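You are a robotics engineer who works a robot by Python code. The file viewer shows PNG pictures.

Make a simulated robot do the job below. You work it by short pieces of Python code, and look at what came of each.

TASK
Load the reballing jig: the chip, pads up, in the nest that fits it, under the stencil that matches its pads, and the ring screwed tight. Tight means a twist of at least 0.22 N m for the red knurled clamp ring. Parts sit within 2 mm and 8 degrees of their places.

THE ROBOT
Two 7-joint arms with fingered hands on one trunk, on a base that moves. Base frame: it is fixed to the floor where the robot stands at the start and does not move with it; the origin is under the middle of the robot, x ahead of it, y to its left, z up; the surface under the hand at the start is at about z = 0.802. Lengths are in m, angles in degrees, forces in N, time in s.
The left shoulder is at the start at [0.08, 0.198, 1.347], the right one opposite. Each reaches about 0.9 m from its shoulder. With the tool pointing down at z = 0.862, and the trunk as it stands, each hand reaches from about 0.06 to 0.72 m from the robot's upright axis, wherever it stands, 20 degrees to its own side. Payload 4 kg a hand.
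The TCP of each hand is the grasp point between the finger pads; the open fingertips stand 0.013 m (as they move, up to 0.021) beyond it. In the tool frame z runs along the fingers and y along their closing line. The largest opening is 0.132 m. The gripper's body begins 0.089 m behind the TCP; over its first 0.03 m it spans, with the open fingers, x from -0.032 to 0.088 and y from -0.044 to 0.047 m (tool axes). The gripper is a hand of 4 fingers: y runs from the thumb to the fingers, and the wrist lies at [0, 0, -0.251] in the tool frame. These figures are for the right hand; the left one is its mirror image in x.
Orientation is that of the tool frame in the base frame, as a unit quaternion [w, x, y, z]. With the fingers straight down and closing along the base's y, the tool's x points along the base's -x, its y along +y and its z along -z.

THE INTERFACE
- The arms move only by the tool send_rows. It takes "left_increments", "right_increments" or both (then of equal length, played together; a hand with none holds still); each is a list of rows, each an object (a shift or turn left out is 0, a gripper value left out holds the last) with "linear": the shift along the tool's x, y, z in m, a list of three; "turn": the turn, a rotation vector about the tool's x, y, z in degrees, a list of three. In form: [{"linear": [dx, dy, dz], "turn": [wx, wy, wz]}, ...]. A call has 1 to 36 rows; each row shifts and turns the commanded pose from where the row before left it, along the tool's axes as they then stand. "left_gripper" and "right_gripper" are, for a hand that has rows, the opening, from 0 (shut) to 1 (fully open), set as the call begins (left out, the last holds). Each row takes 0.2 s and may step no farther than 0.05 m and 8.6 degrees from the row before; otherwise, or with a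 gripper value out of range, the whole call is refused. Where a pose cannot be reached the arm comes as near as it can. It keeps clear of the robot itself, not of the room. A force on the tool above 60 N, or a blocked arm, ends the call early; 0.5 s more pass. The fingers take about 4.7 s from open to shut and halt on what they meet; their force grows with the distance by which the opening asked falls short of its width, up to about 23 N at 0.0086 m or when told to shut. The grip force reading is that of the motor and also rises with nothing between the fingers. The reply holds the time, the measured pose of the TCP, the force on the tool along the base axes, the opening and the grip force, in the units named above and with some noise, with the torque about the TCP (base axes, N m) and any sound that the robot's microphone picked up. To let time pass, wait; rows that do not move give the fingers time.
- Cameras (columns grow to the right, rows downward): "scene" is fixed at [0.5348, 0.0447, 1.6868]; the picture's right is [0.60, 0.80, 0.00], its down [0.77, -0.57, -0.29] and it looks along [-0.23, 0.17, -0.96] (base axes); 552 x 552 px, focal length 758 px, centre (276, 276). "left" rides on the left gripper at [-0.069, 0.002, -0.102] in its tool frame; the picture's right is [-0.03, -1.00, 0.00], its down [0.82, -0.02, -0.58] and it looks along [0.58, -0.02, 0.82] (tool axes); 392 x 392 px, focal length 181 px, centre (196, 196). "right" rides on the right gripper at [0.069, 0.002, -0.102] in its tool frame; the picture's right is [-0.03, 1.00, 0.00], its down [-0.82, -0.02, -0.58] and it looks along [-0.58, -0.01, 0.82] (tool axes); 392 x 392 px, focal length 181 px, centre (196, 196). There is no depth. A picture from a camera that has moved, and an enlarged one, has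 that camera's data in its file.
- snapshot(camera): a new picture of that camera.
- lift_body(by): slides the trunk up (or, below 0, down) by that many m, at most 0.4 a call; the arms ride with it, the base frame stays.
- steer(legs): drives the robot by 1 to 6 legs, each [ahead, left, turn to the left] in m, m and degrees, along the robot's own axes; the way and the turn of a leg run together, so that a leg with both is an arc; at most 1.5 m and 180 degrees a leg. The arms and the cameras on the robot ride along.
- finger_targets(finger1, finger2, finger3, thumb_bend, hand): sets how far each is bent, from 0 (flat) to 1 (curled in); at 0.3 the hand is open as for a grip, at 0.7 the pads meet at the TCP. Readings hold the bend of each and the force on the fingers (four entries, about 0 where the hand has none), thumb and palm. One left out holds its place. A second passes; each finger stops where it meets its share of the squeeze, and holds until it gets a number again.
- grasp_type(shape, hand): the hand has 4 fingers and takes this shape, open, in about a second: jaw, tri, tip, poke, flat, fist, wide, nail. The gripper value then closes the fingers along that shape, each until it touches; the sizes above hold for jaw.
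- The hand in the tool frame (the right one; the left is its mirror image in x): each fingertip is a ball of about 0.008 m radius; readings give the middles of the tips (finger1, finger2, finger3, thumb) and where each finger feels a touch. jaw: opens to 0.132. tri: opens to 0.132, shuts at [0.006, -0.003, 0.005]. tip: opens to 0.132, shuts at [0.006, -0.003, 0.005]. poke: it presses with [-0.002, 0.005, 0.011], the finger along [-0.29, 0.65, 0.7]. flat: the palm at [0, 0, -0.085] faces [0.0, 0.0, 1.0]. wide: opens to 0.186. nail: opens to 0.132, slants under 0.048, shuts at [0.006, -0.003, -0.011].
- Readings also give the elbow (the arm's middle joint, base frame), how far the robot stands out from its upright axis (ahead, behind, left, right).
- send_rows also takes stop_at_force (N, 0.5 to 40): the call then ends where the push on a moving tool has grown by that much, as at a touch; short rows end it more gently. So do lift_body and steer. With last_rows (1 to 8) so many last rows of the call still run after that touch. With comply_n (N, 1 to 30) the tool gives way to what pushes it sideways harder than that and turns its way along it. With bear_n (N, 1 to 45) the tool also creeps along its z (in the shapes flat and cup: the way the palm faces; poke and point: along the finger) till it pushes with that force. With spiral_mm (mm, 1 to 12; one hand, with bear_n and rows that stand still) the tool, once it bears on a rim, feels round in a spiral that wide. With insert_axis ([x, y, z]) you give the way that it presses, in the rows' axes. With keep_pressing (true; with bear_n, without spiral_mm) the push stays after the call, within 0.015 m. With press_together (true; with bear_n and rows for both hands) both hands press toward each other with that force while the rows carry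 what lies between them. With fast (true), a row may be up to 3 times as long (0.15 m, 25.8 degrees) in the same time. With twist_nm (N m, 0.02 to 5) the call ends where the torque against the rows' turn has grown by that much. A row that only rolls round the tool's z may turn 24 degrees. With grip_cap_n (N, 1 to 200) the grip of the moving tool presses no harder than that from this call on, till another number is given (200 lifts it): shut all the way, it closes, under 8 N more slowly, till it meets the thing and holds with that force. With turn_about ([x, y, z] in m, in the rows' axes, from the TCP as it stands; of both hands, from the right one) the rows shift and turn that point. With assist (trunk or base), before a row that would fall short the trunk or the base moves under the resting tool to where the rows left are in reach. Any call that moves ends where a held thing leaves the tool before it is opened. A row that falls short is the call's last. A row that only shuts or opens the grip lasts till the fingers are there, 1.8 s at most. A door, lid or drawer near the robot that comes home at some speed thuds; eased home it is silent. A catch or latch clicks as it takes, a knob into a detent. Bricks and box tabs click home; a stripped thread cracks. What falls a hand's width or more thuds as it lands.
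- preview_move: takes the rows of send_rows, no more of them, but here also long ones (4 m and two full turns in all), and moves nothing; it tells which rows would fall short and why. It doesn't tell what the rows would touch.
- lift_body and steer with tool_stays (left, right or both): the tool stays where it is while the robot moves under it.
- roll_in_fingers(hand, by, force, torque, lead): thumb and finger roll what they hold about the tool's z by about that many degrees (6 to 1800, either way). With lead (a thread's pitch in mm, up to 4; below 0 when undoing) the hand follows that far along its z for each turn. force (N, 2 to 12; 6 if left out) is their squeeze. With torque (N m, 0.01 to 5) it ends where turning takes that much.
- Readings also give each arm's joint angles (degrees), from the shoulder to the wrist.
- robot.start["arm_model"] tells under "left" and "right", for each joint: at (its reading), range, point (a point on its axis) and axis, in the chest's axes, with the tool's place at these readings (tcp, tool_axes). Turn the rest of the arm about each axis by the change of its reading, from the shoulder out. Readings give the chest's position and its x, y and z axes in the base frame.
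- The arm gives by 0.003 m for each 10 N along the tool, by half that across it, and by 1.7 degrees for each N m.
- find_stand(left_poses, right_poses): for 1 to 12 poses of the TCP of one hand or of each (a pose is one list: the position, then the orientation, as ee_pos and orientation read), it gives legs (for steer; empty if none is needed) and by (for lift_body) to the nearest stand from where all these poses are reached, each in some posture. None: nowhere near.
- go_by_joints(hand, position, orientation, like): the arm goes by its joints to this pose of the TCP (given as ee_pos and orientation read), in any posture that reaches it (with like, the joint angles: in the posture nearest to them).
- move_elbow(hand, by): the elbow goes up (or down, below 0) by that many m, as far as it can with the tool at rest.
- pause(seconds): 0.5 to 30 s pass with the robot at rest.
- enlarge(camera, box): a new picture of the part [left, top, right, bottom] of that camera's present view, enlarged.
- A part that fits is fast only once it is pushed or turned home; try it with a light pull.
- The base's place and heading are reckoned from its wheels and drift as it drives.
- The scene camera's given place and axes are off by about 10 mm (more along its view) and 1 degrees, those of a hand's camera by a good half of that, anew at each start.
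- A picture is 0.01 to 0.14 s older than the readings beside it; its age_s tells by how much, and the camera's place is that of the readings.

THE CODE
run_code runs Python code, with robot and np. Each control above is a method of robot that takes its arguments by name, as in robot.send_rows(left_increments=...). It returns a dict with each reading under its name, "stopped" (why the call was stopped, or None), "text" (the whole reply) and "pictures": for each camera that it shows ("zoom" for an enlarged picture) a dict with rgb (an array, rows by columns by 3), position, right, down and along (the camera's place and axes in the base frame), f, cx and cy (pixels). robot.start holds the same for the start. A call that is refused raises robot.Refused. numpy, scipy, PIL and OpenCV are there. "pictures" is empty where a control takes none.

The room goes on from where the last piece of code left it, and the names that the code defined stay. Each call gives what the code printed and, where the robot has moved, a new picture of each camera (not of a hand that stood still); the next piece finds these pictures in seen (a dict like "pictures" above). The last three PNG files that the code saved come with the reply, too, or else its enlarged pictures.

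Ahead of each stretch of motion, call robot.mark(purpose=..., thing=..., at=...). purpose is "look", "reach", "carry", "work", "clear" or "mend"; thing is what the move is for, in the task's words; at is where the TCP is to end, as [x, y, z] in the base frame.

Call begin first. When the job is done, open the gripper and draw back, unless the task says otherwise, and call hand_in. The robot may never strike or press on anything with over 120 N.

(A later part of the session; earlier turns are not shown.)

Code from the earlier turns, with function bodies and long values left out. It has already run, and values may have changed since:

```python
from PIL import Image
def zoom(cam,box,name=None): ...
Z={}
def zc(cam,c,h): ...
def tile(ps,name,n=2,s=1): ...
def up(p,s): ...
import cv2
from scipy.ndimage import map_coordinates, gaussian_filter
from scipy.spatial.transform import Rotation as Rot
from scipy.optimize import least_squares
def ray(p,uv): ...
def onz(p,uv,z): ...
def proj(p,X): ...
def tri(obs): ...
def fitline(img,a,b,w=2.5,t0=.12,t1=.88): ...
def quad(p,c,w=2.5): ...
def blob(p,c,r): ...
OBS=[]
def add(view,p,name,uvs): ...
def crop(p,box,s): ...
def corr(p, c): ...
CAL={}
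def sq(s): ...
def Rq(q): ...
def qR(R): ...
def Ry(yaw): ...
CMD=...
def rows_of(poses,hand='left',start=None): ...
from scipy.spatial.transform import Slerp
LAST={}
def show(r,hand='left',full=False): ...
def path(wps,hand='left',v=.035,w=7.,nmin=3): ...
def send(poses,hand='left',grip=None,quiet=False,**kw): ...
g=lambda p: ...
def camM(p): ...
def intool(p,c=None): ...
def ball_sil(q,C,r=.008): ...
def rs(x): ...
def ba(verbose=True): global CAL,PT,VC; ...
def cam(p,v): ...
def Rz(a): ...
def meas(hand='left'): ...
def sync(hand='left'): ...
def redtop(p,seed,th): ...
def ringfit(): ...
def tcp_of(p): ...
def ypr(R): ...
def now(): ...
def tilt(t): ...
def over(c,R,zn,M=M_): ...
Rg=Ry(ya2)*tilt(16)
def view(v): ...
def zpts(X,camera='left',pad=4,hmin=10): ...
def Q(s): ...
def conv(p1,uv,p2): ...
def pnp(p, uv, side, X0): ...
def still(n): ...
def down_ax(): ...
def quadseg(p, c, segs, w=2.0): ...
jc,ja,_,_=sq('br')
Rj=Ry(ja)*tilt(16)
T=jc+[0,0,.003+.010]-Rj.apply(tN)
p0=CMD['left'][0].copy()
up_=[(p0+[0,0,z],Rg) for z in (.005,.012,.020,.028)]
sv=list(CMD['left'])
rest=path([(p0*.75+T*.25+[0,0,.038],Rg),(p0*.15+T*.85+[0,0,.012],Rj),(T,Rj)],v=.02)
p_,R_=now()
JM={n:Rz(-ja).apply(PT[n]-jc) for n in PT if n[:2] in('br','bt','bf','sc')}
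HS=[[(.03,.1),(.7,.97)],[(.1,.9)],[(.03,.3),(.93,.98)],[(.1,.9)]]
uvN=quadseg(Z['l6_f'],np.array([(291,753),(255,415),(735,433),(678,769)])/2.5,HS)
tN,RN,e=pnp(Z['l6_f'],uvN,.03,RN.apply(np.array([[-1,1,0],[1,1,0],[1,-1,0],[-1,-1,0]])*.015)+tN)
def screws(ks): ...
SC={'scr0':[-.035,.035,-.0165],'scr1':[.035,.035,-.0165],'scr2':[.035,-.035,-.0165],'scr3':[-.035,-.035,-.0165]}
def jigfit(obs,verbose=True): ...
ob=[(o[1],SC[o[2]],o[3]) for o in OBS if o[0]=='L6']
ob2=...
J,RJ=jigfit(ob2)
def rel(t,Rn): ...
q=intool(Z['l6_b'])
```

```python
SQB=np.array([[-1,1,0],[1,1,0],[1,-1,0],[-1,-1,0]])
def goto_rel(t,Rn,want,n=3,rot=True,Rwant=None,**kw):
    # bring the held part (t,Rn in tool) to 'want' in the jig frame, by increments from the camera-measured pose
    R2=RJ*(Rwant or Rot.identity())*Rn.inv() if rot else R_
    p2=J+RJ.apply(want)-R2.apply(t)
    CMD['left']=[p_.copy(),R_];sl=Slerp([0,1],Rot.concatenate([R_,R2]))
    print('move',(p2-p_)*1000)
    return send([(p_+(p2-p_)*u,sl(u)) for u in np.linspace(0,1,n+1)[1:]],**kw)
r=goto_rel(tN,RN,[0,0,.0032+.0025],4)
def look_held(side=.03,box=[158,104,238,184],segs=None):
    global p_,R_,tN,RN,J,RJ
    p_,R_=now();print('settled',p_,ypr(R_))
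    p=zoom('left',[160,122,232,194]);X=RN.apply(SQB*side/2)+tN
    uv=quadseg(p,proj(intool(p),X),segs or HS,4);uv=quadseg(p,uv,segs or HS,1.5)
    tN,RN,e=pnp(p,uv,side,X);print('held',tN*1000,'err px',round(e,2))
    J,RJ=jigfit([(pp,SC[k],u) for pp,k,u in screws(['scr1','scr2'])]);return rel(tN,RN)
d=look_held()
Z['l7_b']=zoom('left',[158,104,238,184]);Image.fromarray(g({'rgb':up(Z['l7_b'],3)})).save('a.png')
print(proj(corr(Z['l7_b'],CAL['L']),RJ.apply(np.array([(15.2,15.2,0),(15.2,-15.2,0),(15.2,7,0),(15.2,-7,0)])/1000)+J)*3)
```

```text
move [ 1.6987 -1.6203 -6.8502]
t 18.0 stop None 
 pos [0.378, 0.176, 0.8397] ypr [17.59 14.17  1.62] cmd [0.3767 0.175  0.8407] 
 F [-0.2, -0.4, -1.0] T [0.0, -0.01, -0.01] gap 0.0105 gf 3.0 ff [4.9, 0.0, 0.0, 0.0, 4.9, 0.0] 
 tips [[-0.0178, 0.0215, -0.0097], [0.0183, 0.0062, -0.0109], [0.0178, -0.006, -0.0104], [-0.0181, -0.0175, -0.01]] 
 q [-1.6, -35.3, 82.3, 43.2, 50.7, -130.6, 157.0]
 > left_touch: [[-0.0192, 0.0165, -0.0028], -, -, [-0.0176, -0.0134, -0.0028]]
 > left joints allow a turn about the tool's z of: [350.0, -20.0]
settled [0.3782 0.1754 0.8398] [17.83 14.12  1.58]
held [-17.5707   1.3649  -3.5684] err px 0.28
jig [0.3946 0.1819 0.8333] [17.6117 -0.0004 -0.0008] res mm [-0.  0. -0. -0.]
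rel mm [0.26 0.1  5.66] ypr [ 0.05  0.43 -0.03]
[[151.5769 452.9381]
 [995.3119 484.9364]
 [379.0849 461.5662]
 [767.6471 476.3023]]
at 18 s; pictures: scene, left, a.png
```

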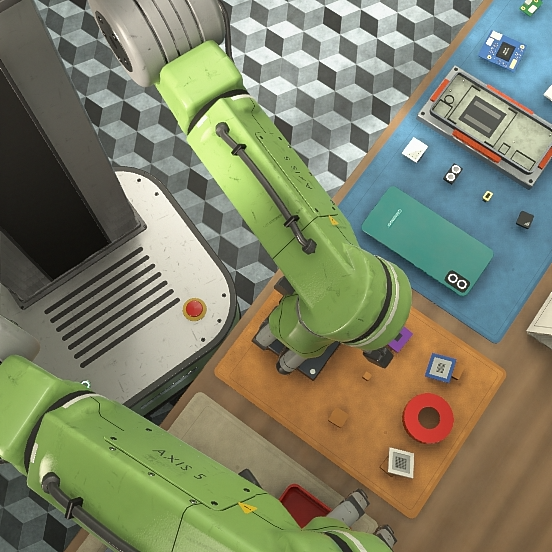

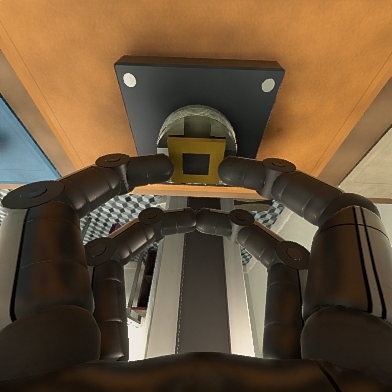

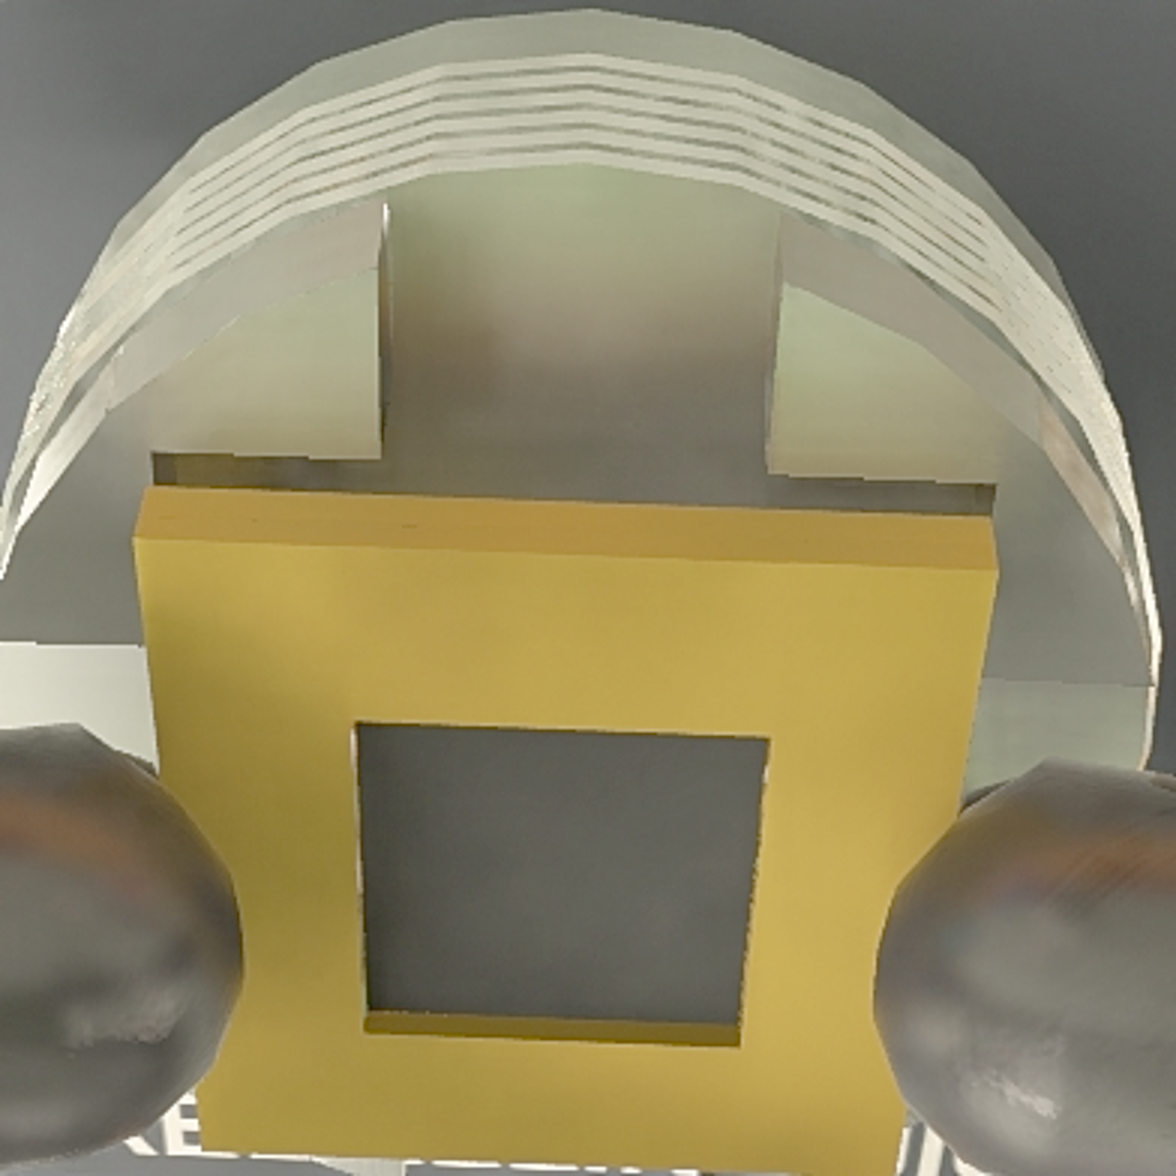

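```python
def steps(ds,**kw):
    # plain shifts given in the jig frame, cumulative from the present pose
    CMD['left']=[p_.copy(),R_]
    return send([(p_+RJ.apply(np.array(x,float)),R_) for x in ds],**kw)
r=steps([[-d[0],-d[1],-z] for z in (.0008,.0016,.0024,.0032,.004,.0048,.0054)],stop_at_force=2)
d=look_held()
Z['l8_b']=zoom('left',[154,108,242,196]);Image.fromarray(g({'rgb':up(Z['l8_b'],2.5)})).save('a.png')
```

```text
t 19.7 stop None 
 pos [0.3779, 0.1758, 0.8349] ypr [17.67 13.97  1.36] cmd [0.378  0.1752 0.8344] 
 F [0.1, -0.2, 0.2] T [-0.01, -0.03, -0.01] gap 0.0105 gf 2.7 ff [4.6, 0.1, 0.0, 0.0, 4.8, 0.0] 
 tips [[-0.0178, 0.0215, -0.0097], [0.0183, 0.0062, -0.0109], [0.0178, -0.006, -0.0104], [-0.0181, -0.0175, -0.01]] 
 q [-1.6, -35.0, 81.4, 43.2, 50.1, -129.6, 156.2]
 > left_touch: [[-0.0187, 0.0164, -0.0023], -, -, [-0.019, -0.0141, -0.0025]]
 > left joints allow a turn about the tool's z of: [350.0, -20.0]
settled [0.3767 0.1755 0.8356] [17.76 14.09  1.56]
held [-17.5088   1.2165  -2.8997] err px 3.19
jig [0.3935 0.1819 0.834 ] [17.5679 -0.0006 -0.0013] res mm [ 0.  0. -0. -0.]
rel mm [-0.29  0.18  0.19] ypr [-0.19  2.14  2.4 ]
at 20 s; pictures: scene, left, a.png
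```

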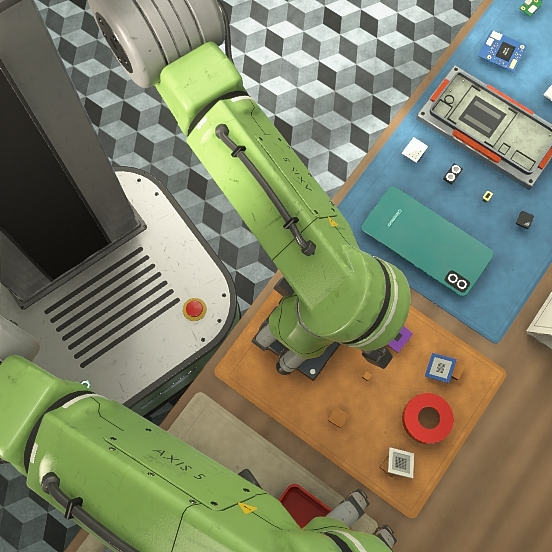

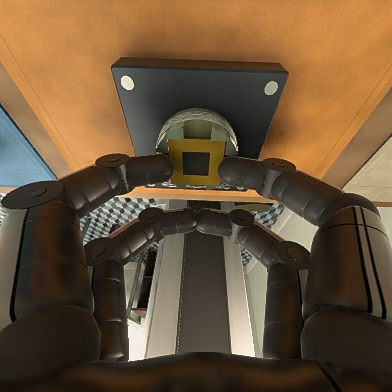

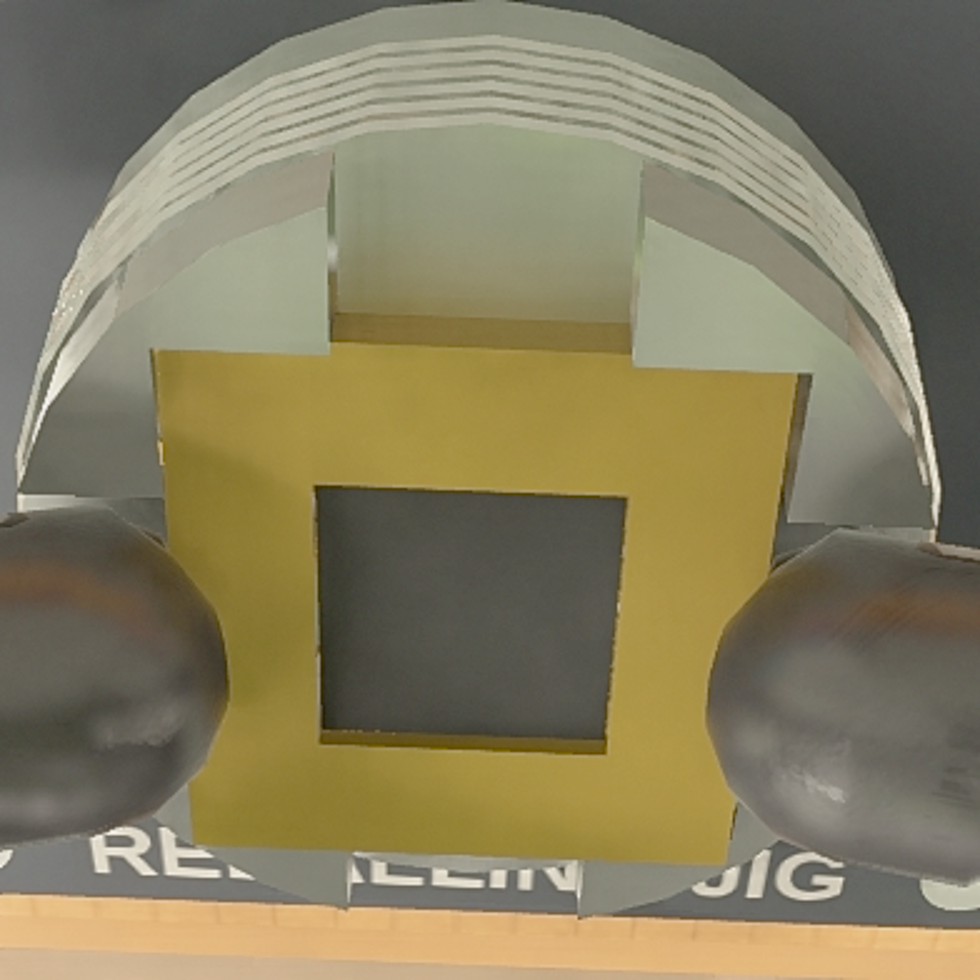

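```python
p=Z['l8_b'];HS2=[[(.03,.1),(.7,.95)],[(.3,.7)],[(.06,.3),(.93,.98)],[(.1,.9)]]
uv=quadseg(p,np.array([(191,843),(156,334),(799,357),(727,866)])/2.5,HS2,1.2)
tN,RN,e=pnp(p,uv,.03,RN.apply(SQB*.015)+tN);print(tN*1000,e);d=rel(tN,RN)
def corners(th=.0032,side=.03): print((RJ.inv().apply(p_+R_.apply(RN.apply(SQB*side/2-[0,0,th])+tN)-J)*1000).round(2))
corners()
for k in (0,3): print('ball',RJ.inv().apply(p_+R_.apply(LAST['r']['left_fingertips'][k])-J)*1000)
print(proj(corr(p,CAL['L']),RJ.apply(np.array([(15.2,15.2,0),(15.2,-15.2,0),(15.2,7,0),(15.2,-7,0),(-22.55,7,0),(-22.55,-7,0)])/1000)+J)*2.5)
```

```text
[-17.8612   1.3245  -3.4716] 0.06867818884894916
rel mm [0.19 0.28 0.67] ypr [-0.11  7.71  0.03]
[[-15.07  15.31  -0.48]
 [ 14.66  15.25  -4.51]
 [ 14.6  -14.75  -4.53]
 [-15.13 -14.69  -0.5 ]]
ball [ 1.7193 20.2791  7.2535]
ball [  1.9524 -18.714    6.4385]
[[149.7032 349.6556]
 [812.1639 374.4555]
 [328.3213 356.3423]
 [633.4019 367.7634]
 [346.9144 910.3384]
 [579.4859 919.1521]]
at 20 s; pictures: none, as the robot has not moved
```

```python
r=steps([[.00015,-.00025,-.0003],[.0002,-.0003,-.0008]])
robot.mark(purpose='clear',thing='yellow nest',at=[float(v) for v in p_])
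r=send(still(3),grip=.031/.132)
p_,R_=now();J,RJ=jigfit([(pp,SC[k],u) for pp,k,u in screws(['scr1','scr2'])])
Z['l9_b']=zoom('left',[154,108,242,196]);Image.fromarray(g({'rgb':up(Z['l9_b'],2.5)})).save('a.png')
print(proj(corr(Z['l9_b'],CAL['L']),RJ.apply(SQB*.0077+[0,0,-.0015])+J)*2.5)
```

```text
t 20.2 stop None 
 pos [0.3782, 0.176, 0.8337] ypr [17.67 13.97  1.36] cmd [0.377  0.1753 0.8348] 
 F [-1.6, 0.0, 3.5] T [0.01, -0.04, 0.02] gap 0.0105 gf 3.1 ff [4.7, 0.1, 0.0, 0.0, 5.8, 0.1] 
 tips [[-0.0178, 0.0215, -0.0097], [0.0183, 0.0062, -0.0109], [0.0178, -0.006, -0.0104], [-0.0182, -0.0198, -0.0095]] 
 q [-1.6, -34.8, 81.1, 43.1, 49.9, -129.4, 156.1]
 > left_touch: [[-0.0202, 0.0166, -0.0035], -, -, [-0.0196, -0.0148, -0.0044]]
 > left joints allow a turn about the tool's z of: [350.0, -20.0]
t 22.1 stop None 
 pos [0.3782, 0.1761, 0.8334] ypr [17.69 14.07  1.5 ] cmd [0.377  0.1753 0.8348] 
 F [-1.5, 0.9, 0.1] T [0.0, 0.02, 0.01] gap 0.0323 gf 0.1 ff [0.2, 0.1, 0.0, 0.0, 0.1, 0.0] 
 tips [[-0.0182, 0.0237, -0.011], [0.018, 0.0228, -0.0115], [0.0176, -0.0235, -0.0104], [-0.018, -0.0237, -0.011]] 
 q [-1.6, -34.8, 81.1, 43.1, 49.9, -129.4, 156.1]
 > left_mean force: [-0.49, -0.11, 0.59]
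 > right_mean force: [0.17, -0.04, -0.01]
 > left joints allow a turn about the tool's z of: [350.0, -20.0]
jig [0.3942 0.1822 0.8343] [17.6126 -0.0011 -0.0006] res mm [ 0.  0. -0. -0.]
[[321.9844 730.5127]
 [311.9929 495.9637]
 [628.3097 507.9603]
 [604.4457 741.2747]]
at 22 s; pictures: scene, left, a.png
```

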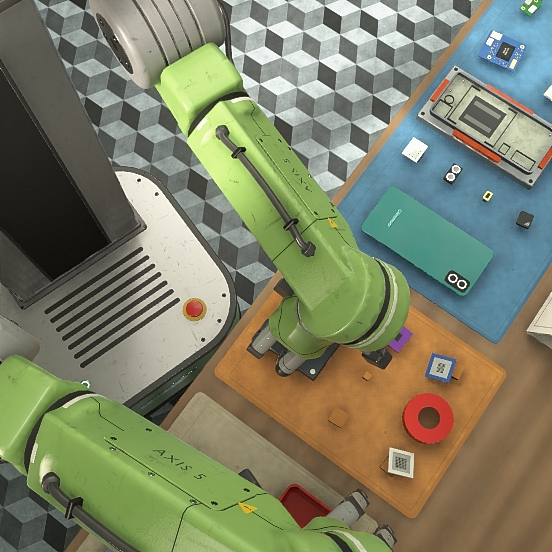

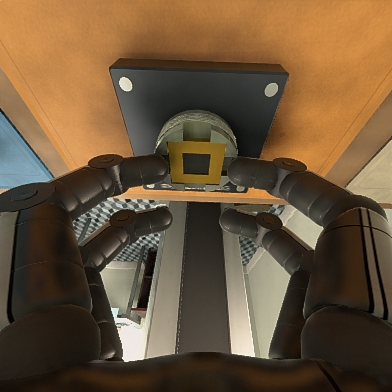

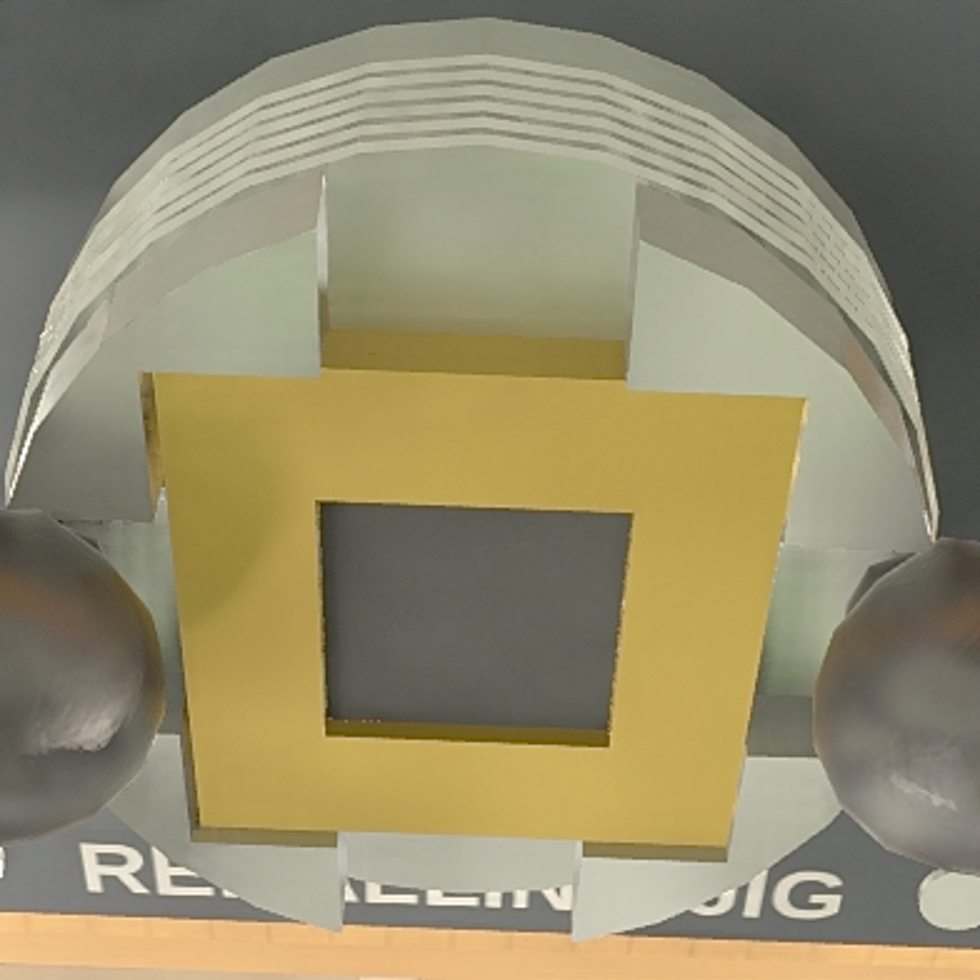

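```python
p=Z['l9_b'];uv=quadseg(p,np.array([(200,826),(153,361),(806,386),(727,845)])/2.5,[[(.25,.6)],[(.3,.7)],[(.4,.75)],[(.1,.9)]],1.2)
tN,RN,e=pnp(p,uv,.03,RN.apply(SQB*.015)+tN);print(e);NEST=rel(tN,RN);NR=RJ.inv()*R_*RN;corners()
for u in [(326,735),(315,500),(634,513),(609,747)]: print((RJ.inv().apply(onz(corr(p,CAL['L']),np.array(u)/2.5,J[2]+NEST[2])-J)*1000).round(2))
cc,ca,_,_=sq('chip');zm=jc[2]-.0307;print(cc,ca,zm)
print('phone corner',onz(corr(robot.start['pictures']['scene'],CAL['S']),(363,228),.81))
N_=np.array([-.0178,0,-.003])
Rc=Ry(ca-90)*tilt(2.5)
CMD['left']=[p_.copy(),R_]
Rm=Ry(ca-55)*tilt(7)
wp=[(p_+[0,0,.014],R_),(over(jc*.3+cc*.7,Rm,jc[2]+.018),Rm),(over(cc,Rc,jc[2]+.002),Rc),(over(cc,Rc,zm+.011),Rc)]
ps=path(wp,v=.012,w=7.5);print(len(ps))
pv=robot.preview_move(left_increments=rows_of(ps+[(over(cc,Rc,zm-.003),Rc)]));print(pv['text'])
if pv['text'].startswith('every'):
    robot.mark(purpose='reach',thing='chip',at=[float(v) for v in over(cc,Rc,zm)])
    r=send(ps)
    p_,R_=now();print(p_,ypr(R_))
    Z['l10']=zoom('left',[146,100,246,200]);Image.fromarray(up(Z['l10'],2.5)).save('a.png')
```

```text
0.2976977892371906
rel mm [ 0.05 -0.24 -1.03] ypr [-0.19  0.18 -0.01]
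[[-14.91  14.81  -4.19]
 [ 15.09  14.71  -4.28]
 [ 14.99 -15.29  -4.28]
 [-15.01 -15.19  -4.18]]
[-7.57  7.44 -1.03]
[ 7.82  7.51 -1.03]
[ 7.77 -7.96 -1.03]
[-7.66 -7.94 -1.03]
[0.3399 0.2411 0.8033] 15.36 0.8025554377091155
phone corner [0.3294 0.3216 0.81  ]
17
every row is in reach
left fingertips at the last pose, as now bent (base frame): [[0.363, 0.247, 0.806], [0.353, 0.281, 0.808], [0.309, 0.269, 0.807], [0.317, 0.234, 0.806]]
t 25.5 stop stopped in row 13 (left hand): the arm was blocked (arm near the robot's body); the commanded pose is now the measured one 
 pos [0.3396, 0.2446, 0.8461] ypr [-52.03   5.23  -0.51] cmd [0.3396 0.2446 0.8461] 
 F [0.5, 0.0, 0.3] T [0.01, -0.02, -0.02] gap 0.0323 gf 0.1 ff [0.0, 0.0, 0.0, 0.0, 0.1, 0.1] 
 tips [[-0.0182, 0.0237, -0.011], [0.018, 0.0228, -0.0115], [0.0176, -0.0235, -0.0104], [-0.018, -0.0237, -0.011]] 
 q [6.2, -48.5, 69.3, 77.9, 40.8, -127.3, 76.3]
 > left joints allow a turn about the tool's z of: [270.0, -60.0]
 > stops so far: 1
 > stopped in row 13 (left hand): the arm was blocked (arm near the robot's body); the commanded pose is now the measured one
[0.3381 0.2451 0.8456] [-51.89   5.43  -0.33]
at 26 s; pictures: scene, left, a.png
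```

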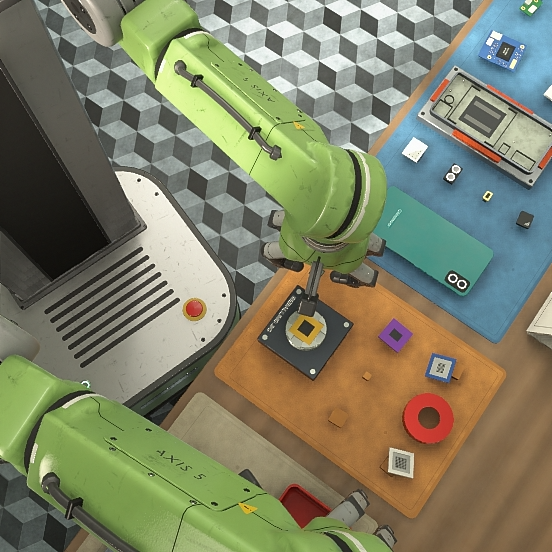

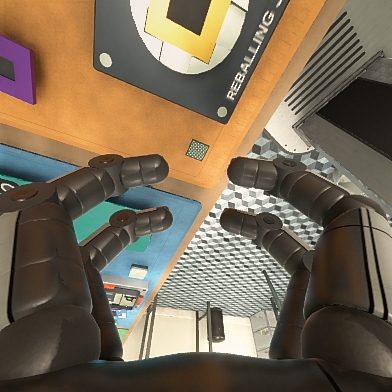

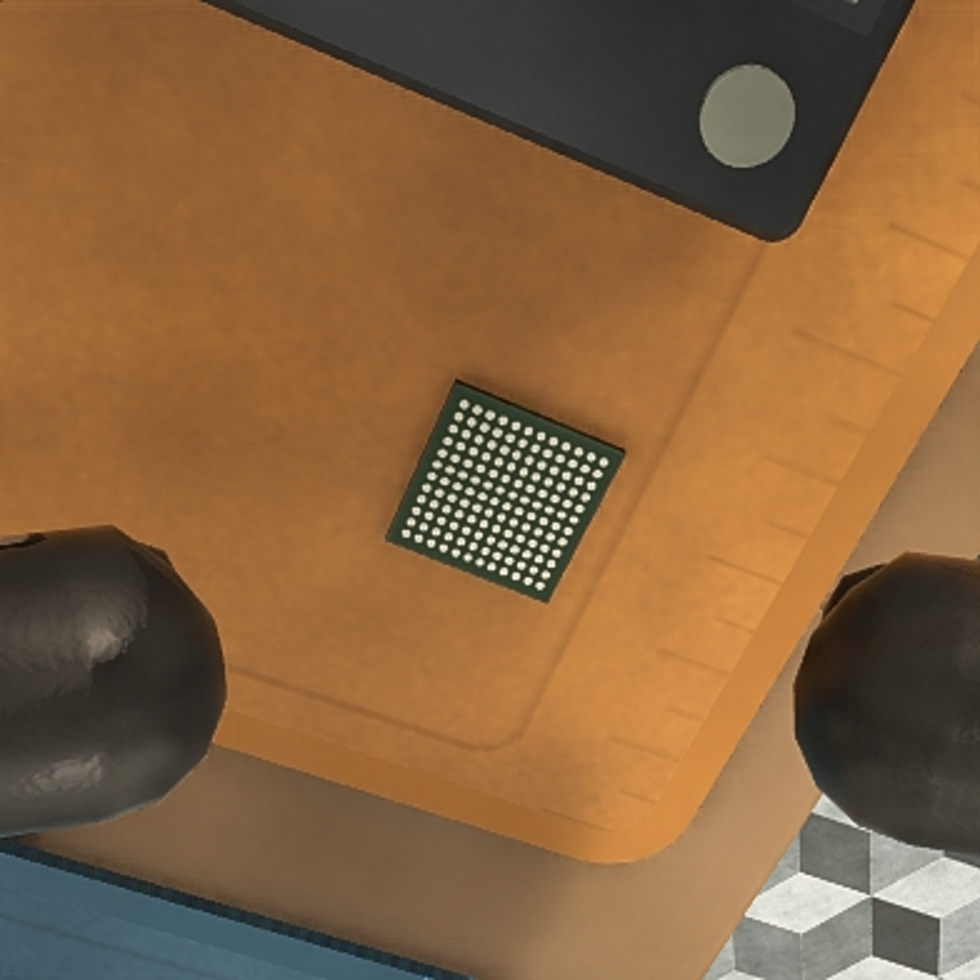

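```python
print(LAST['r']['text'])
CMD['left']=[p_.copy(),R_]
ps=path([(over(cc,Rc,jc[2]-.004),Rc),(over(cc,Rc,zm+.011),Rc)],v=.008,w=6)
pv=robot.preview_move(left_increments=rows_of(ps+[(over(cc,Rc,zm-.003),Rc)]));print(pv['text'])
print(robot.find_stand(left_poses=[[float(v) for v in list(over(cc,Rc,zm-.003))+qR(Rc)]])['text'])
AM=robot.start['arm_model']['left']
def fk(q):
    pts=[np.array(x) for x in AM['point']]+[np.array(AM['tcp'])];ax=[np.array(a) for a in AM['axis']];Rt=Rot.from_matrix(np.array(AM['tool_axes']).T)
    for i in range(7):
        R=Rot.from_rotvec(ax[i]/np.linalg.norm(ax[i])*np.radians(q[i]-AM['at'][i]))
        for j in range(i+1,8):
            pts[j]=pts[i]+R.apply(pts[j]-pts[i])
            if j<7: ax[j]=R.apply(ax[j])
        Rt=R*Rt
    return np.array(pts),Rt
print(fk(LAST['r']['left_joint angles'])[0])
```

```text
time_s: 25.5
left_ee_pos: [0.3396, 0.2446, 0.8461]
left_orientation: [-0.043, 0.438, 0.898, 0.016]
left_force: [0.5, 0.0, 0.3]
left_ft_torque: [0.01, -0.02, -0.02]
left_finger_gap: 0.0323
left_grasp_force: 0.1
left_shape: nail
left_bend: [0.65, 0.66, 0.65, 0.5]
left_finger forces: [0.0, 0.0, 0.0, 0.0, 0.1, 0.1]
left_fingertips: [[-0.0182, 0.0237, -0.011], [0.018, 0.0228, -0.0115], [0.0176, -0.0235, -0.0104], [-0.018, -0.0237, -0.011]]
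left_joint angles: [6.2, -48.5, 69.3, 77.9, 40.8, -127.3, 76.3]
left_elbow: [0.0466, 0.1935, 1.0843]
right_ee_pos: [0.5917, 0.0216, 1.0145]
right_orientation: [-0.001, 0.0, 1.0, 0.0]
right_force: [-1.0, 0.4, -0.1]
right_ft_torque: [0.0, -0.02, 0.0]
right_finger_gap: 0.132
right_grasp_force: 0.0
right_shape: jaw
right_bend: [0.3, 0.3, 0.3, 0.3]
right_finger forces: [0.0, 0.0, 0.0, 0.1, 0.0, 0.0]
right_fingertips: [[0.0175, 0.0738, 0.0053], [-0.0181, 0.0736, 0.0047], [-0.0182, -0.074, 0.005], [0.018, -0.0739, 0.0039]]
right_joint angles: [-23.3, 32.1, 39.5, 41.6, 118.9, 149.0, 52.3]
right_elbow: [0.3175, -0.0956, 1.1798]
left joints allow a turn about the tool's z of: [270.0, -60.0]
trunk travel left (down, up): [-0.751, 0.089]
robot x, y, heading: [-0.0013, -0.003, -0.1]
stands out: [0.652, 0.275, 0.309, 0.286]
chest position: [0.0026, 0.0005, 1.3417]
chest axes: [[1.0, 0.0, -0.0022], [0.0, 1.0, -0.0007], [0.0022, 0.0007, 1.0]]
stops so far: 1
stopped in row 13 (left hand): the arm was blocked (arm near the robot's body); the commanded pose is now the measured one
every row is in reach
left fingertips at the last pose, as now bent (base frame): [[0.364, 0.247, 0.808], [0.354, 0.282, 0.809], [0.309, 0.27, 0.808], [0.318, 0.235, 0.808]]
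legs: []
by: 0.0
[[ 0.0766  0.1961  0.1006]
 [ 0.0769  0.1962  0.0005]
 [-0.048   0.1827 -0.1111]
 [ 0.0452  0.1929 -0.255 ]
 [ 0.1466  0.2039 -0.2757]
 [ 0.3505  0.2261 -0.2437]
 [ 0.3463  0.2311 -0.3134]
 [ 0.3354  0.244  -0.494 ]]
at 26 s; pictures: scene
```

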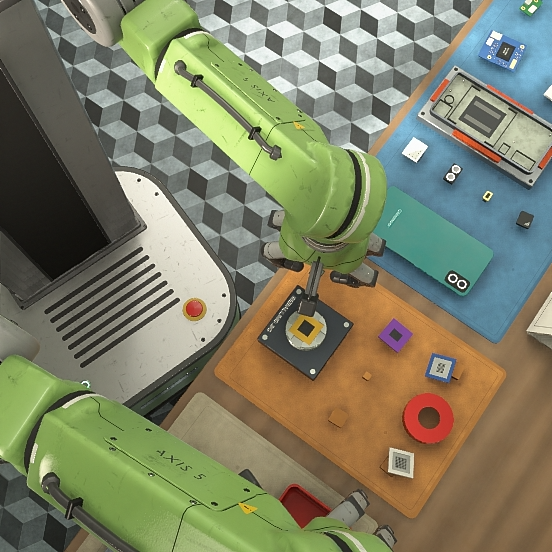

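```python
p=Z['l10'];uv=quad(p,np.array([(548,603),(386,540),(454,387),(626,457)])/2.5,1.2)
q=corr(p,CAL['L']);W=np.array([onz(q,u,zm+.0012) for u in uv]);print(sq(W))
for u in [(0,845),(470,978),(215,748),(580,858)]: print(Rz(-ca).apply(onz(q,np.array(u)/2.5,zm-.002)-W.mean(0))*1000)
tC,RC,e=pnp(p,uv,.015,R_.inv().apply(W-p_));print(p_+R_.apply(tC),e)
cc2=p_+R_.apply(tC)
ps=path([(over(cc2,Ry(ca-80)*tilt(4),jc[2]-.004),Ry(ca-80)*tilt(4)),(over(cc2,Rc,cc2[2]+.009),Rc)],v=.007,w=5)
r=send(ps,grip=.024/.132)
p_,R_=now();print(p_,ypr(R_))
Z['l11']=zoom('left',[156,115,236,195]);Image.fromarray(up(Z['l11'],2.5)).save('a.png')
```

```text
(array([0.3405, 0.2414, 0.8038]), np.float64(15.89), np.float64(15.0), array([ 0., -0.,  1.]))
[28.6715 54.9913 -3.2   ]
[-20.2602  52.3702  -3.2   ]
[13.2128 35.5509 -3.2   ]
[-23.6869  33.4108  -3.2   ]
[0.3407 0.2412 0.8043] 0.06038020376090003
t 27.1 stop stopped in row 4 (right hand): the arm was blocked; the commanded pose is now the measured one 
 pos [0.3379, 0.2511, 0.8388] ypr [-57.81   4.55  -0.29] cmd [0.3379 0.2511 0.8388] 
 F [0.0, -0.1, 0.2] T [-0.02, -0.04, 0.05] gap 0.0216 gf 4.5 ff [0.0, 0.1, 0.1, 0.1, 0.1, 0.0] 
 tips [[-0.0176, 0.0155, -0.0129], [0.0176, 0.0146, -0.0127], [0.0176, -0.0146, -0.0129], [-0.0183, -0.018, -0.0115]] 
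 q [8.0, -48.1, 66.4, 80.5, 40.2, -125.7, 67.7]
 > left joints allow a turn about the tool's z of: [250.0, -30.0]
 > the left upper arm leant on something, up to 60 N
 > hardest press of base, trunk or arm so far: 59 N
 > stops so far: 2
 > stopped in row 4 (right hand): the arm was blocked; the commanded pose is now the measured one
[0.3349 0.2522 0.8405] [-57.76   4.67  -0.15]
at 27 s; hardest press of base, trunk or arm so far: 59 N; pictures: scene, left, a.png
```

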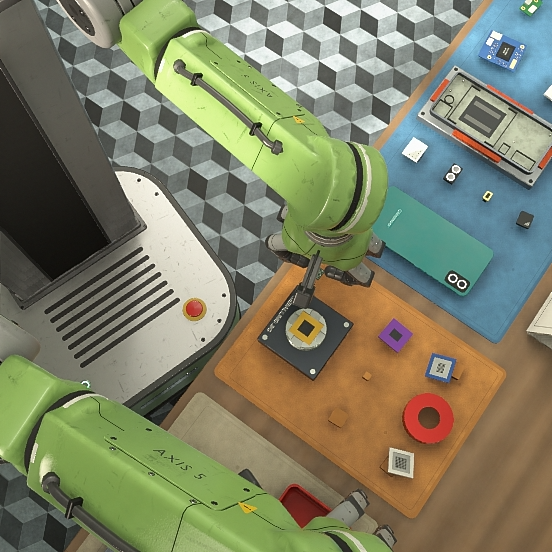

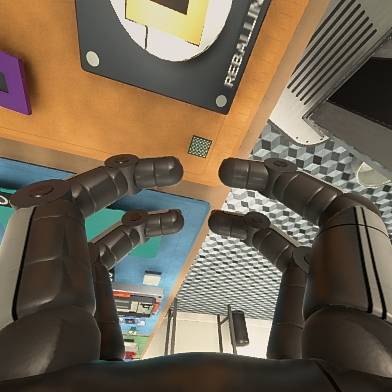

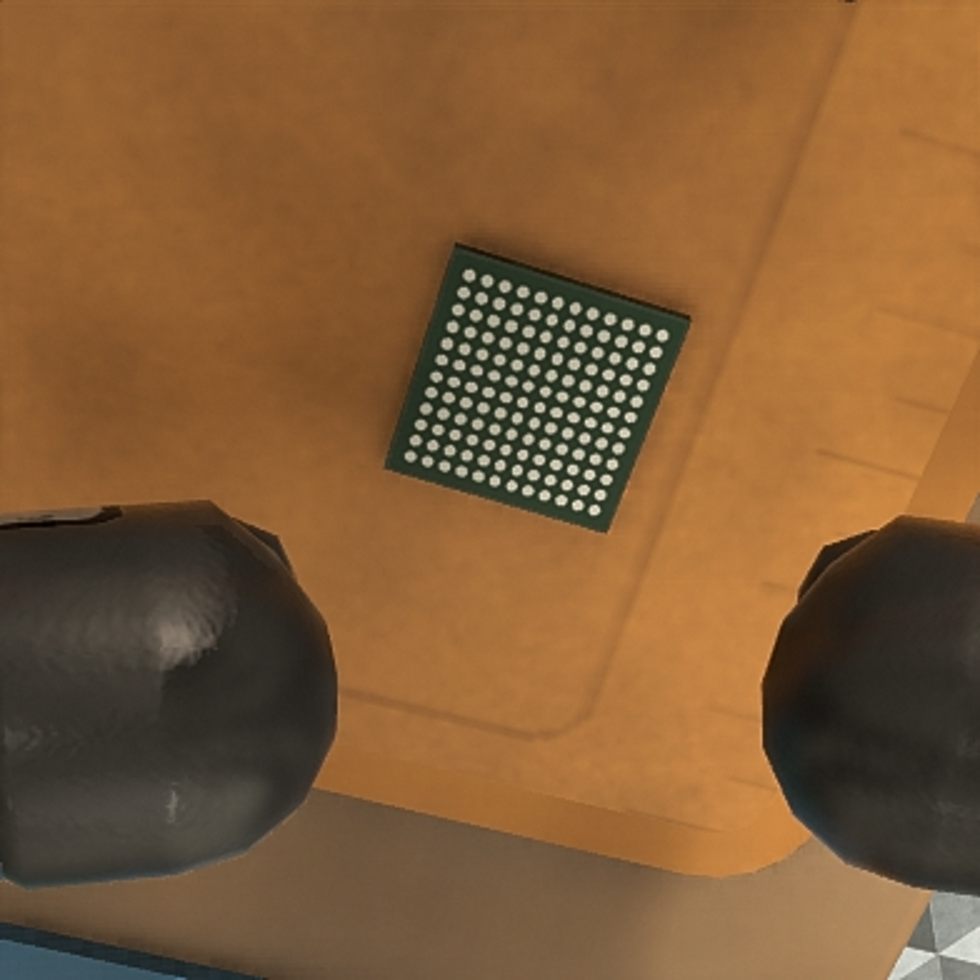

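```python
robot.mark(purpose='mend',thing='room for the left upper arm, to reach the chip',at=[float(v) for v in p_])
r=robot.steer(legs=[[-.05,.07,0]],tool_stays='both');show(r,full=True)
print(fk(r['left_joint angles'])[0][2:4])
p_,R_=now();print(p_,ypr(R_))
Z['l11']=zoom('left',[156,115,236,195]);Image.fromarray(up(Z['l11'],2.5)).save('a.png')
```

```text
time_s: 29.7
left_ee_pos: [0.3387, 0.2486, 0.838]
left_orientation: [-0.036, 0.483, 0.875, 0.017]
left_force: [0.5, -0.3, -0.2]
left_ft_torque: [0.03, -0.03, -0.01]
left_finger_gap: 0.023
left_grasp_force: 0.0
left_shape: nail
left_bend: [0.69, 0.69, 0.68, 0.52]
left_finger forces: [0.1, 0.0, 0.1, 0.0, 0.0, 0.1]
left_fingertips: [[-0.0172, 0.0185, -0.0114], [0.0182, 0.0204, -0.0114], [0.0184, -0.0193, -0.011], [-0.0183, -0.0204, -0.0119]]
left_joint angles: [-5.9, -38.8, 69.0, 68.2, 41.3, -126.5, 82.3]
left_elbow: [0.0422, 0.2662, 1.0792]
right_ee_pos: [0.5918, 0.0178, 1.0132]
right_orientation: [-0.001, 0.001, 1.0, -0.001]
right_force: [0.5, -0.2, -0.8]
right_ft_torque: [0.0, -0.04, 0.03]
right_finger_gap: 0.132
right_grasp_force: 0.1
right_shape: jaw
right_bend: [0.3, 0.3, 0.3, 0.3]
right_finger forces: [0.0, 0.0, 0.0, 0.0, 0.1, 0.0]
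right_fingertips: [[0.0175, 0.0738, 0.0053], [-0.0181, 0.0736, 0.0047], [-0.0182, -0.074, 0.005], [0.018, -0.0739, 0.0039]]
right_joint angles: [-15.0, 40.5, 31.8, 38.1, 123.8, 142.9, 48.8]
right_elbow: [0.3015, -0.0602, 1.1931]
the left upper arm leant on something, up to 31 N
trunk travel left (down, up): [-0.749, 0.091]
robot x, y, heading: [-0.0498, 0.0678, -0.4]
stands out: [0.703, 0.275, 0.275, 0.281]
chest position: [-0.0457, 0.0691, 1.339]
chest axes: [[1.0, -0.003, -0.0028], [0.003, 1.0, 0.0001], [0.0028, -0.0001, 1.0]]
hardest press of base, trunk or arm so far: 59 N
stops so far: 2
[[-0.0276  0.2071 -0.1306]
 [ 0.0878  0.1954 -0.2573]]
[0.3364 0.2475 0.8395] [-57.86   4.59  -0.23]
at 30 s; hardest press of base, trunk or arm so far: 59 N; pictures: scene, right, left, a.png
```

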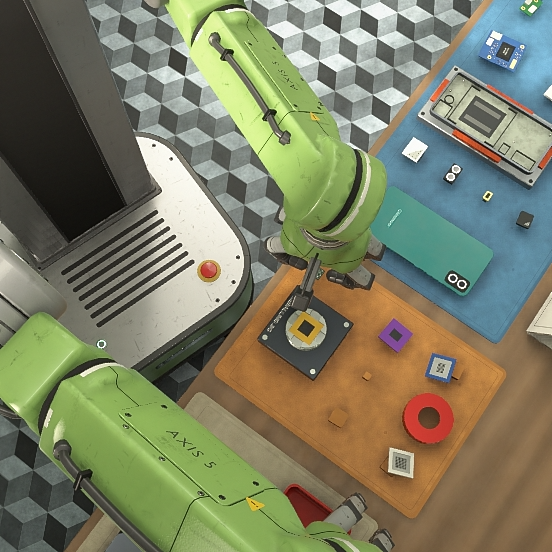

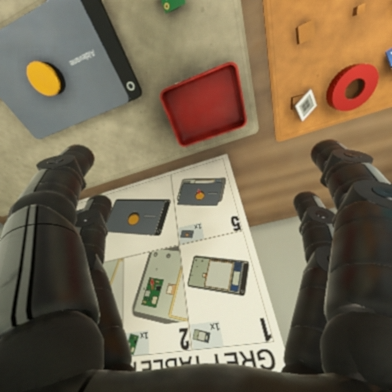

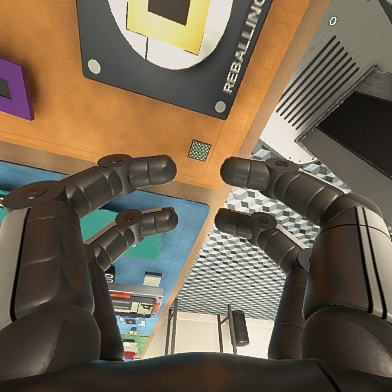

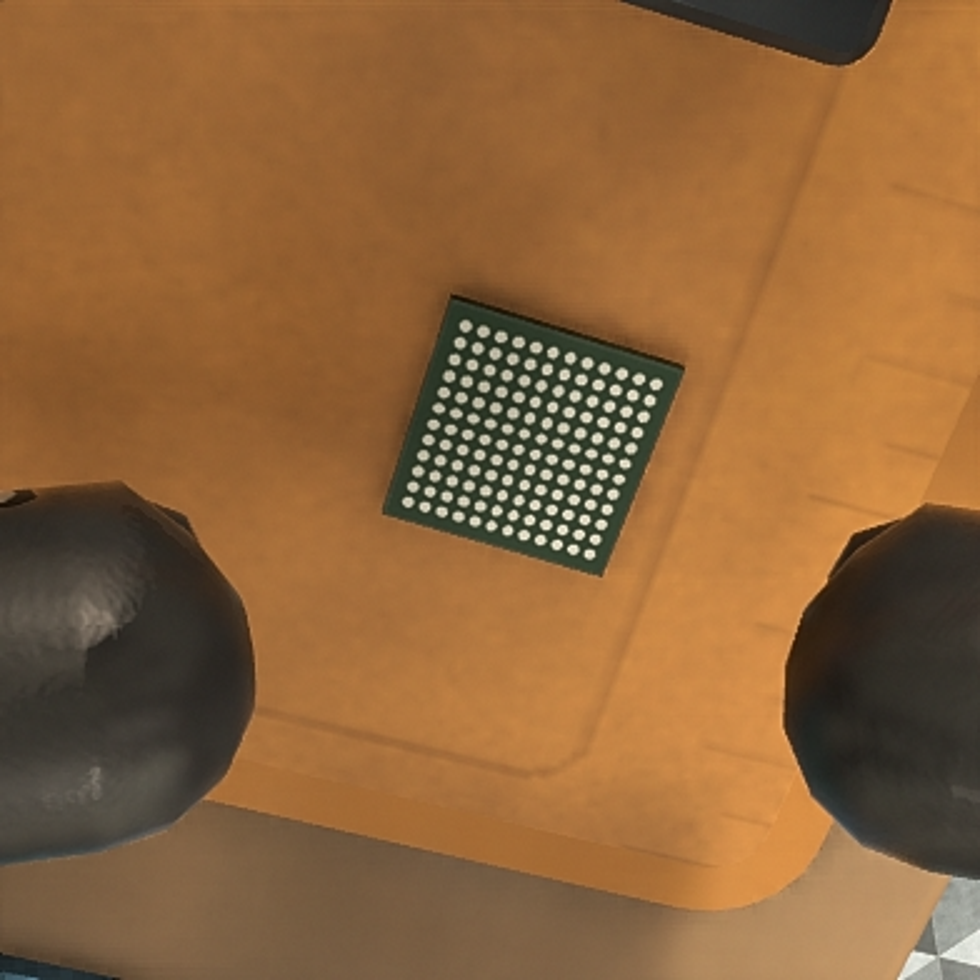

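```python
p=Z['l11'];uv=quad(p,np.array([(383,513),(449,303),(685,372),(602,577)])/2.5,1.2)
W=np.array([onz(corr(p,CAL['L']),u,zm+.0012) for u in uv])
tC,RC,e=pnp(p,uv,.015,R_.inv().apply(W-p_));cc2=p_+R_.apply(tC);ca2=sq(W)[1];print(cc2,e,ca2,(R_*RC).as_euler('ZYX',degrees=True))
J,RJ=jigfit([(pp,SC[k],u) for pp,k,u in screws(['scr0','scr1'])])
Rc=Ry(ca2)*tilt(1.5);CMD['left']=[p_.copy(),R_]
robot.mark(purpose='reach',thing='chip',at=[float(v) for v in over(cc2,Rc,zm)])
r=send(path([(over(cc2,Rc,cc2[2]+.008),Rc)],v=.007,w=5))
print(fk(r['left_joint angles'])[0][2:4])
p_,R_=now();print(p_,ypr(R_))
Z['l12']=zoom('left',[164,125,228,189]);Image.fromarray(up(Z['l12'],2.5)).save('a.png')
```

```text
[0.3393 0.2399 0.8045] 0.1208743229263689 -74.14 [-74.0033  -0.547   -0.341 ]
jig [0.3924 0.182  0.8332] [17.5991  0.0014 -0.0002] res mm [-0. -0. -0.  0.]
t 31.4 stop None 
 pos [0.3348, 0.2588, 0.8095] ypr [-74.15   1.49  -0.12] cmd [0.3344 0.2573 0.81  ] 
 F [0.6, -0.2, 0.7] T [0.01, 0.0, 0.04] gap 0.0229 gf 0.0 ff [0.0, 0.0, 0.0, 0.1, 0.1, 0.1] 
 tips [[-0.0172, 0.0185, -0.0114], [0.0182, 0.0204, -0.0114], [0.0184, -0.0193, -0.011], [-0.0183, -0.0204, -0.0119]] 
 q [-2.4, -38.0, 61.3, 72.4, 38.6, -118.3, 58.2]
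 > left joints allow a turn about the tool's z of: [240.0, -120.0]
 > hardest press of base, trunk or arm so far: 59 N
 > stops so far: 2
[[-0.0262  0.2006 -0.1321]
 [ 0.0736  0.1966 -0.2718]]
[0.3332 0.2579 0.8103] [-74.12   1.42   0.01]
at 31 s; hardest press of base, trunk or arm so far: 59 N; pictures: scene, left, a.png
```

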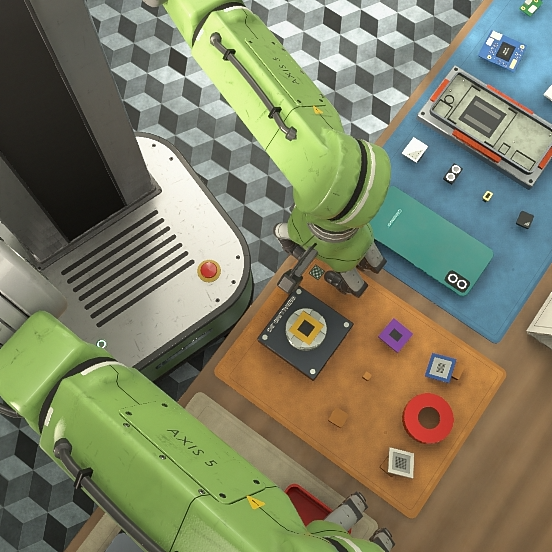

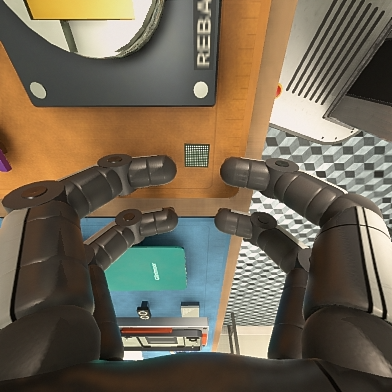

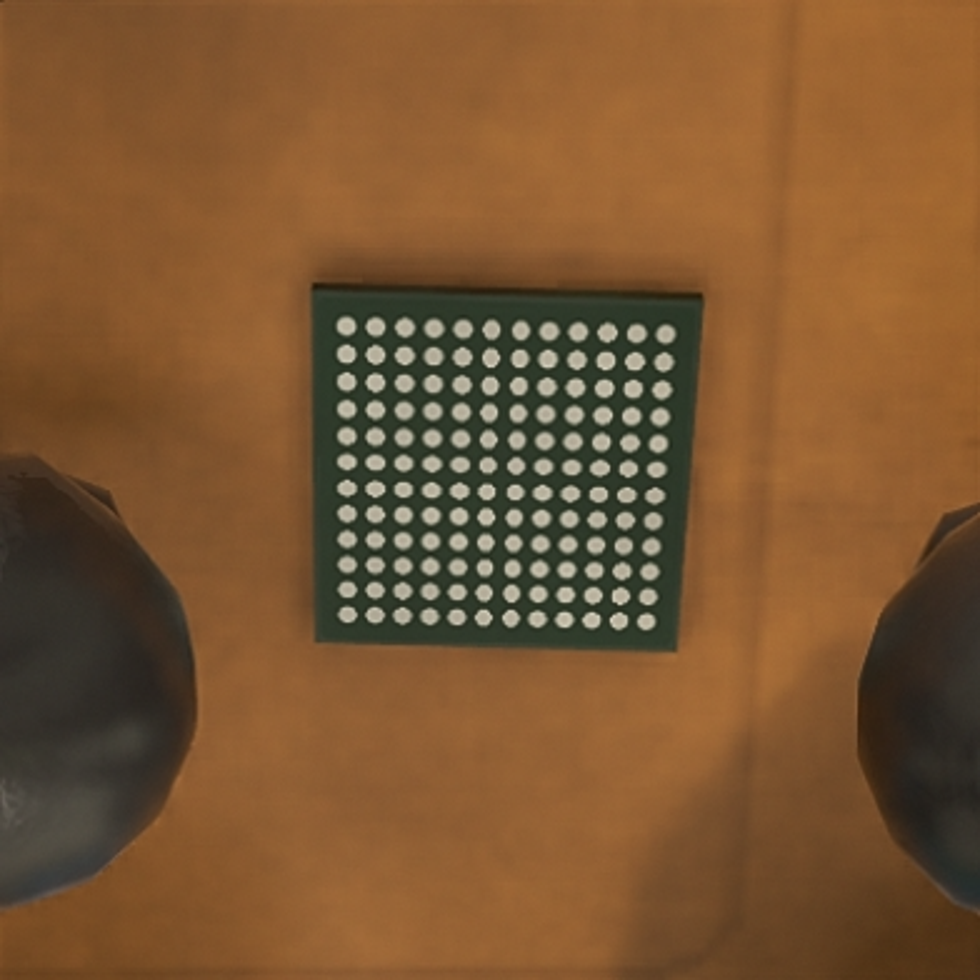

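```python
p=Z['l12'];uv=quad(p,np.array([(315,642),(311,295),(704,304),(677,651)])/2.5,1.)
W=np.array([onz(corr(p,CAL['L']),u,zm+.0012) for u in uv]);print(uv*2.5)
tC,RC,e=pnp(p,uv,.015,R_.inv().apply(W-p_));print(tC*1000,e,(R_*RC).as_euler('ZYX',degrees=True))
def dots(p,bright=True):
    b=gaussian_filter(p['rgb'][...,2].astype(float),.6);b=b if bright else 255-gaussian_filter(p['rgb'].astype(float).mean(2),.6)
    th=cv2.morphologyEx(b,cv2.MORPH_TOPHAT,np.ones((17,17)))
    m=(th>.5*np.percentile(th,99.3)).astype(np.uint8);n,lab,st,ce=cv2.connectedComponentsWithStats(m,connectivity=4)
    a=st[1:,4];md=np.median(a[a>6]);return ce[1:][(a>.7*md)&(a<1.45*md)]+.5
GR=np.array([[i-5.5,j-5.5,0] for i in range(12) for j in range(12)])
def gridfit(p,t,R,pitch,bright=True):
    D=dots(p,bright);q=intool(p)
    for it in range(3):
        U=proj(q,R.apply(GR*pitch)+t);dd=np.linalg.norm(U[:,None]-D[None],axis=2);j=dd.argmin(1);ok=dd.min(1)<.4*np.linalg.norm(U[0]-U[1])
        f=lambda x:(proj(q,(Rot.from_rotvec(x[3:])*R).apply(GR[ok]*pitch)+x[:3])-D[j[ok]]).ravel()
        s=least_squares(f,np.r_[t,0,0,0],x_scale=.001,loss='soft_l1',f_scale=.4);t=s.x[:3];R=Rot.from_rotvec(s.x[3:])*R
    return t,R,int(ok.sum()),round(float(s.fun.std()),2)
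def onplane(q,uv,t,R,z=0):
    o,d=ray(q,uv);o=R.inv().apply(o-t);d=R.inv().apply(d);return o+d*(z-o[2])/d[2]
q=intool(p);c4=np.array([onplane(q,np.array(u)/2.5,tC,RC) for u in [(347,615),(346,326),(666,334),(646,621)]]);print(c4*1000);PITCH=abs(c4[:,:2]).mean()/5.5;print(PITCH)
t2,R2,n,sd=gridfit(p,tC,RC,PITCH);print(t2*1000,(R_*R2).as_euler('ZYX',degrees=True),n,sd)
for u in list(uv)+[np.array((312,283))/2.5,np.array((702,292))/2.5]: print((onplane(q,u,t2,R2)*1000).round(2))
for z in(.001,.0012,.0015): print(z,proj(q,R2.apply([.0075,.0075,-z])+t2)*2.5)
print('N in chip',R2.inv().apply(N_-t2)*1000)
```

```text
[[313.8129 642.9699]
 [311.6872 291.6408]
 [704.2739 301.2624]
 [676.6929 652.2531]]
[-18.8542   0.8141   5.5328] 0.1950161922593594 [-74.3595  -0.0852   0.3774]
[[-6.1603  6.1476  0.    ]
 [ 6.1588  6.1836  0.    ]
 [ 6.1774 -6.1191  0.    ]
 [-6.1095 -6.1474  0.    ]]
0.001118264900478494
[-18.6964   0.8086   5.9199] [-74.1203   0.1058  -0.1072] 144 0.14
[-7.51  7.58  0.  ]
[ 7.5   7.49 -0.  ]
[ 7.52 -7.55  0.  ]
[-7.54 -7.5   0.  ]
[7.84 7.47 0.  ]
[ 7.88 -7.44  0.  ]
0.001 [312.6903 281.9608]
0.0012 [312.9539 280.0533]
0.0015 [313.3479 277.2026]
N in chip [-0.6916 -0.8276  8.9364]
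at 31 s; hardest press of base, trunk or arm so far: 59 N; pictures: none, as the robot has not moved
```

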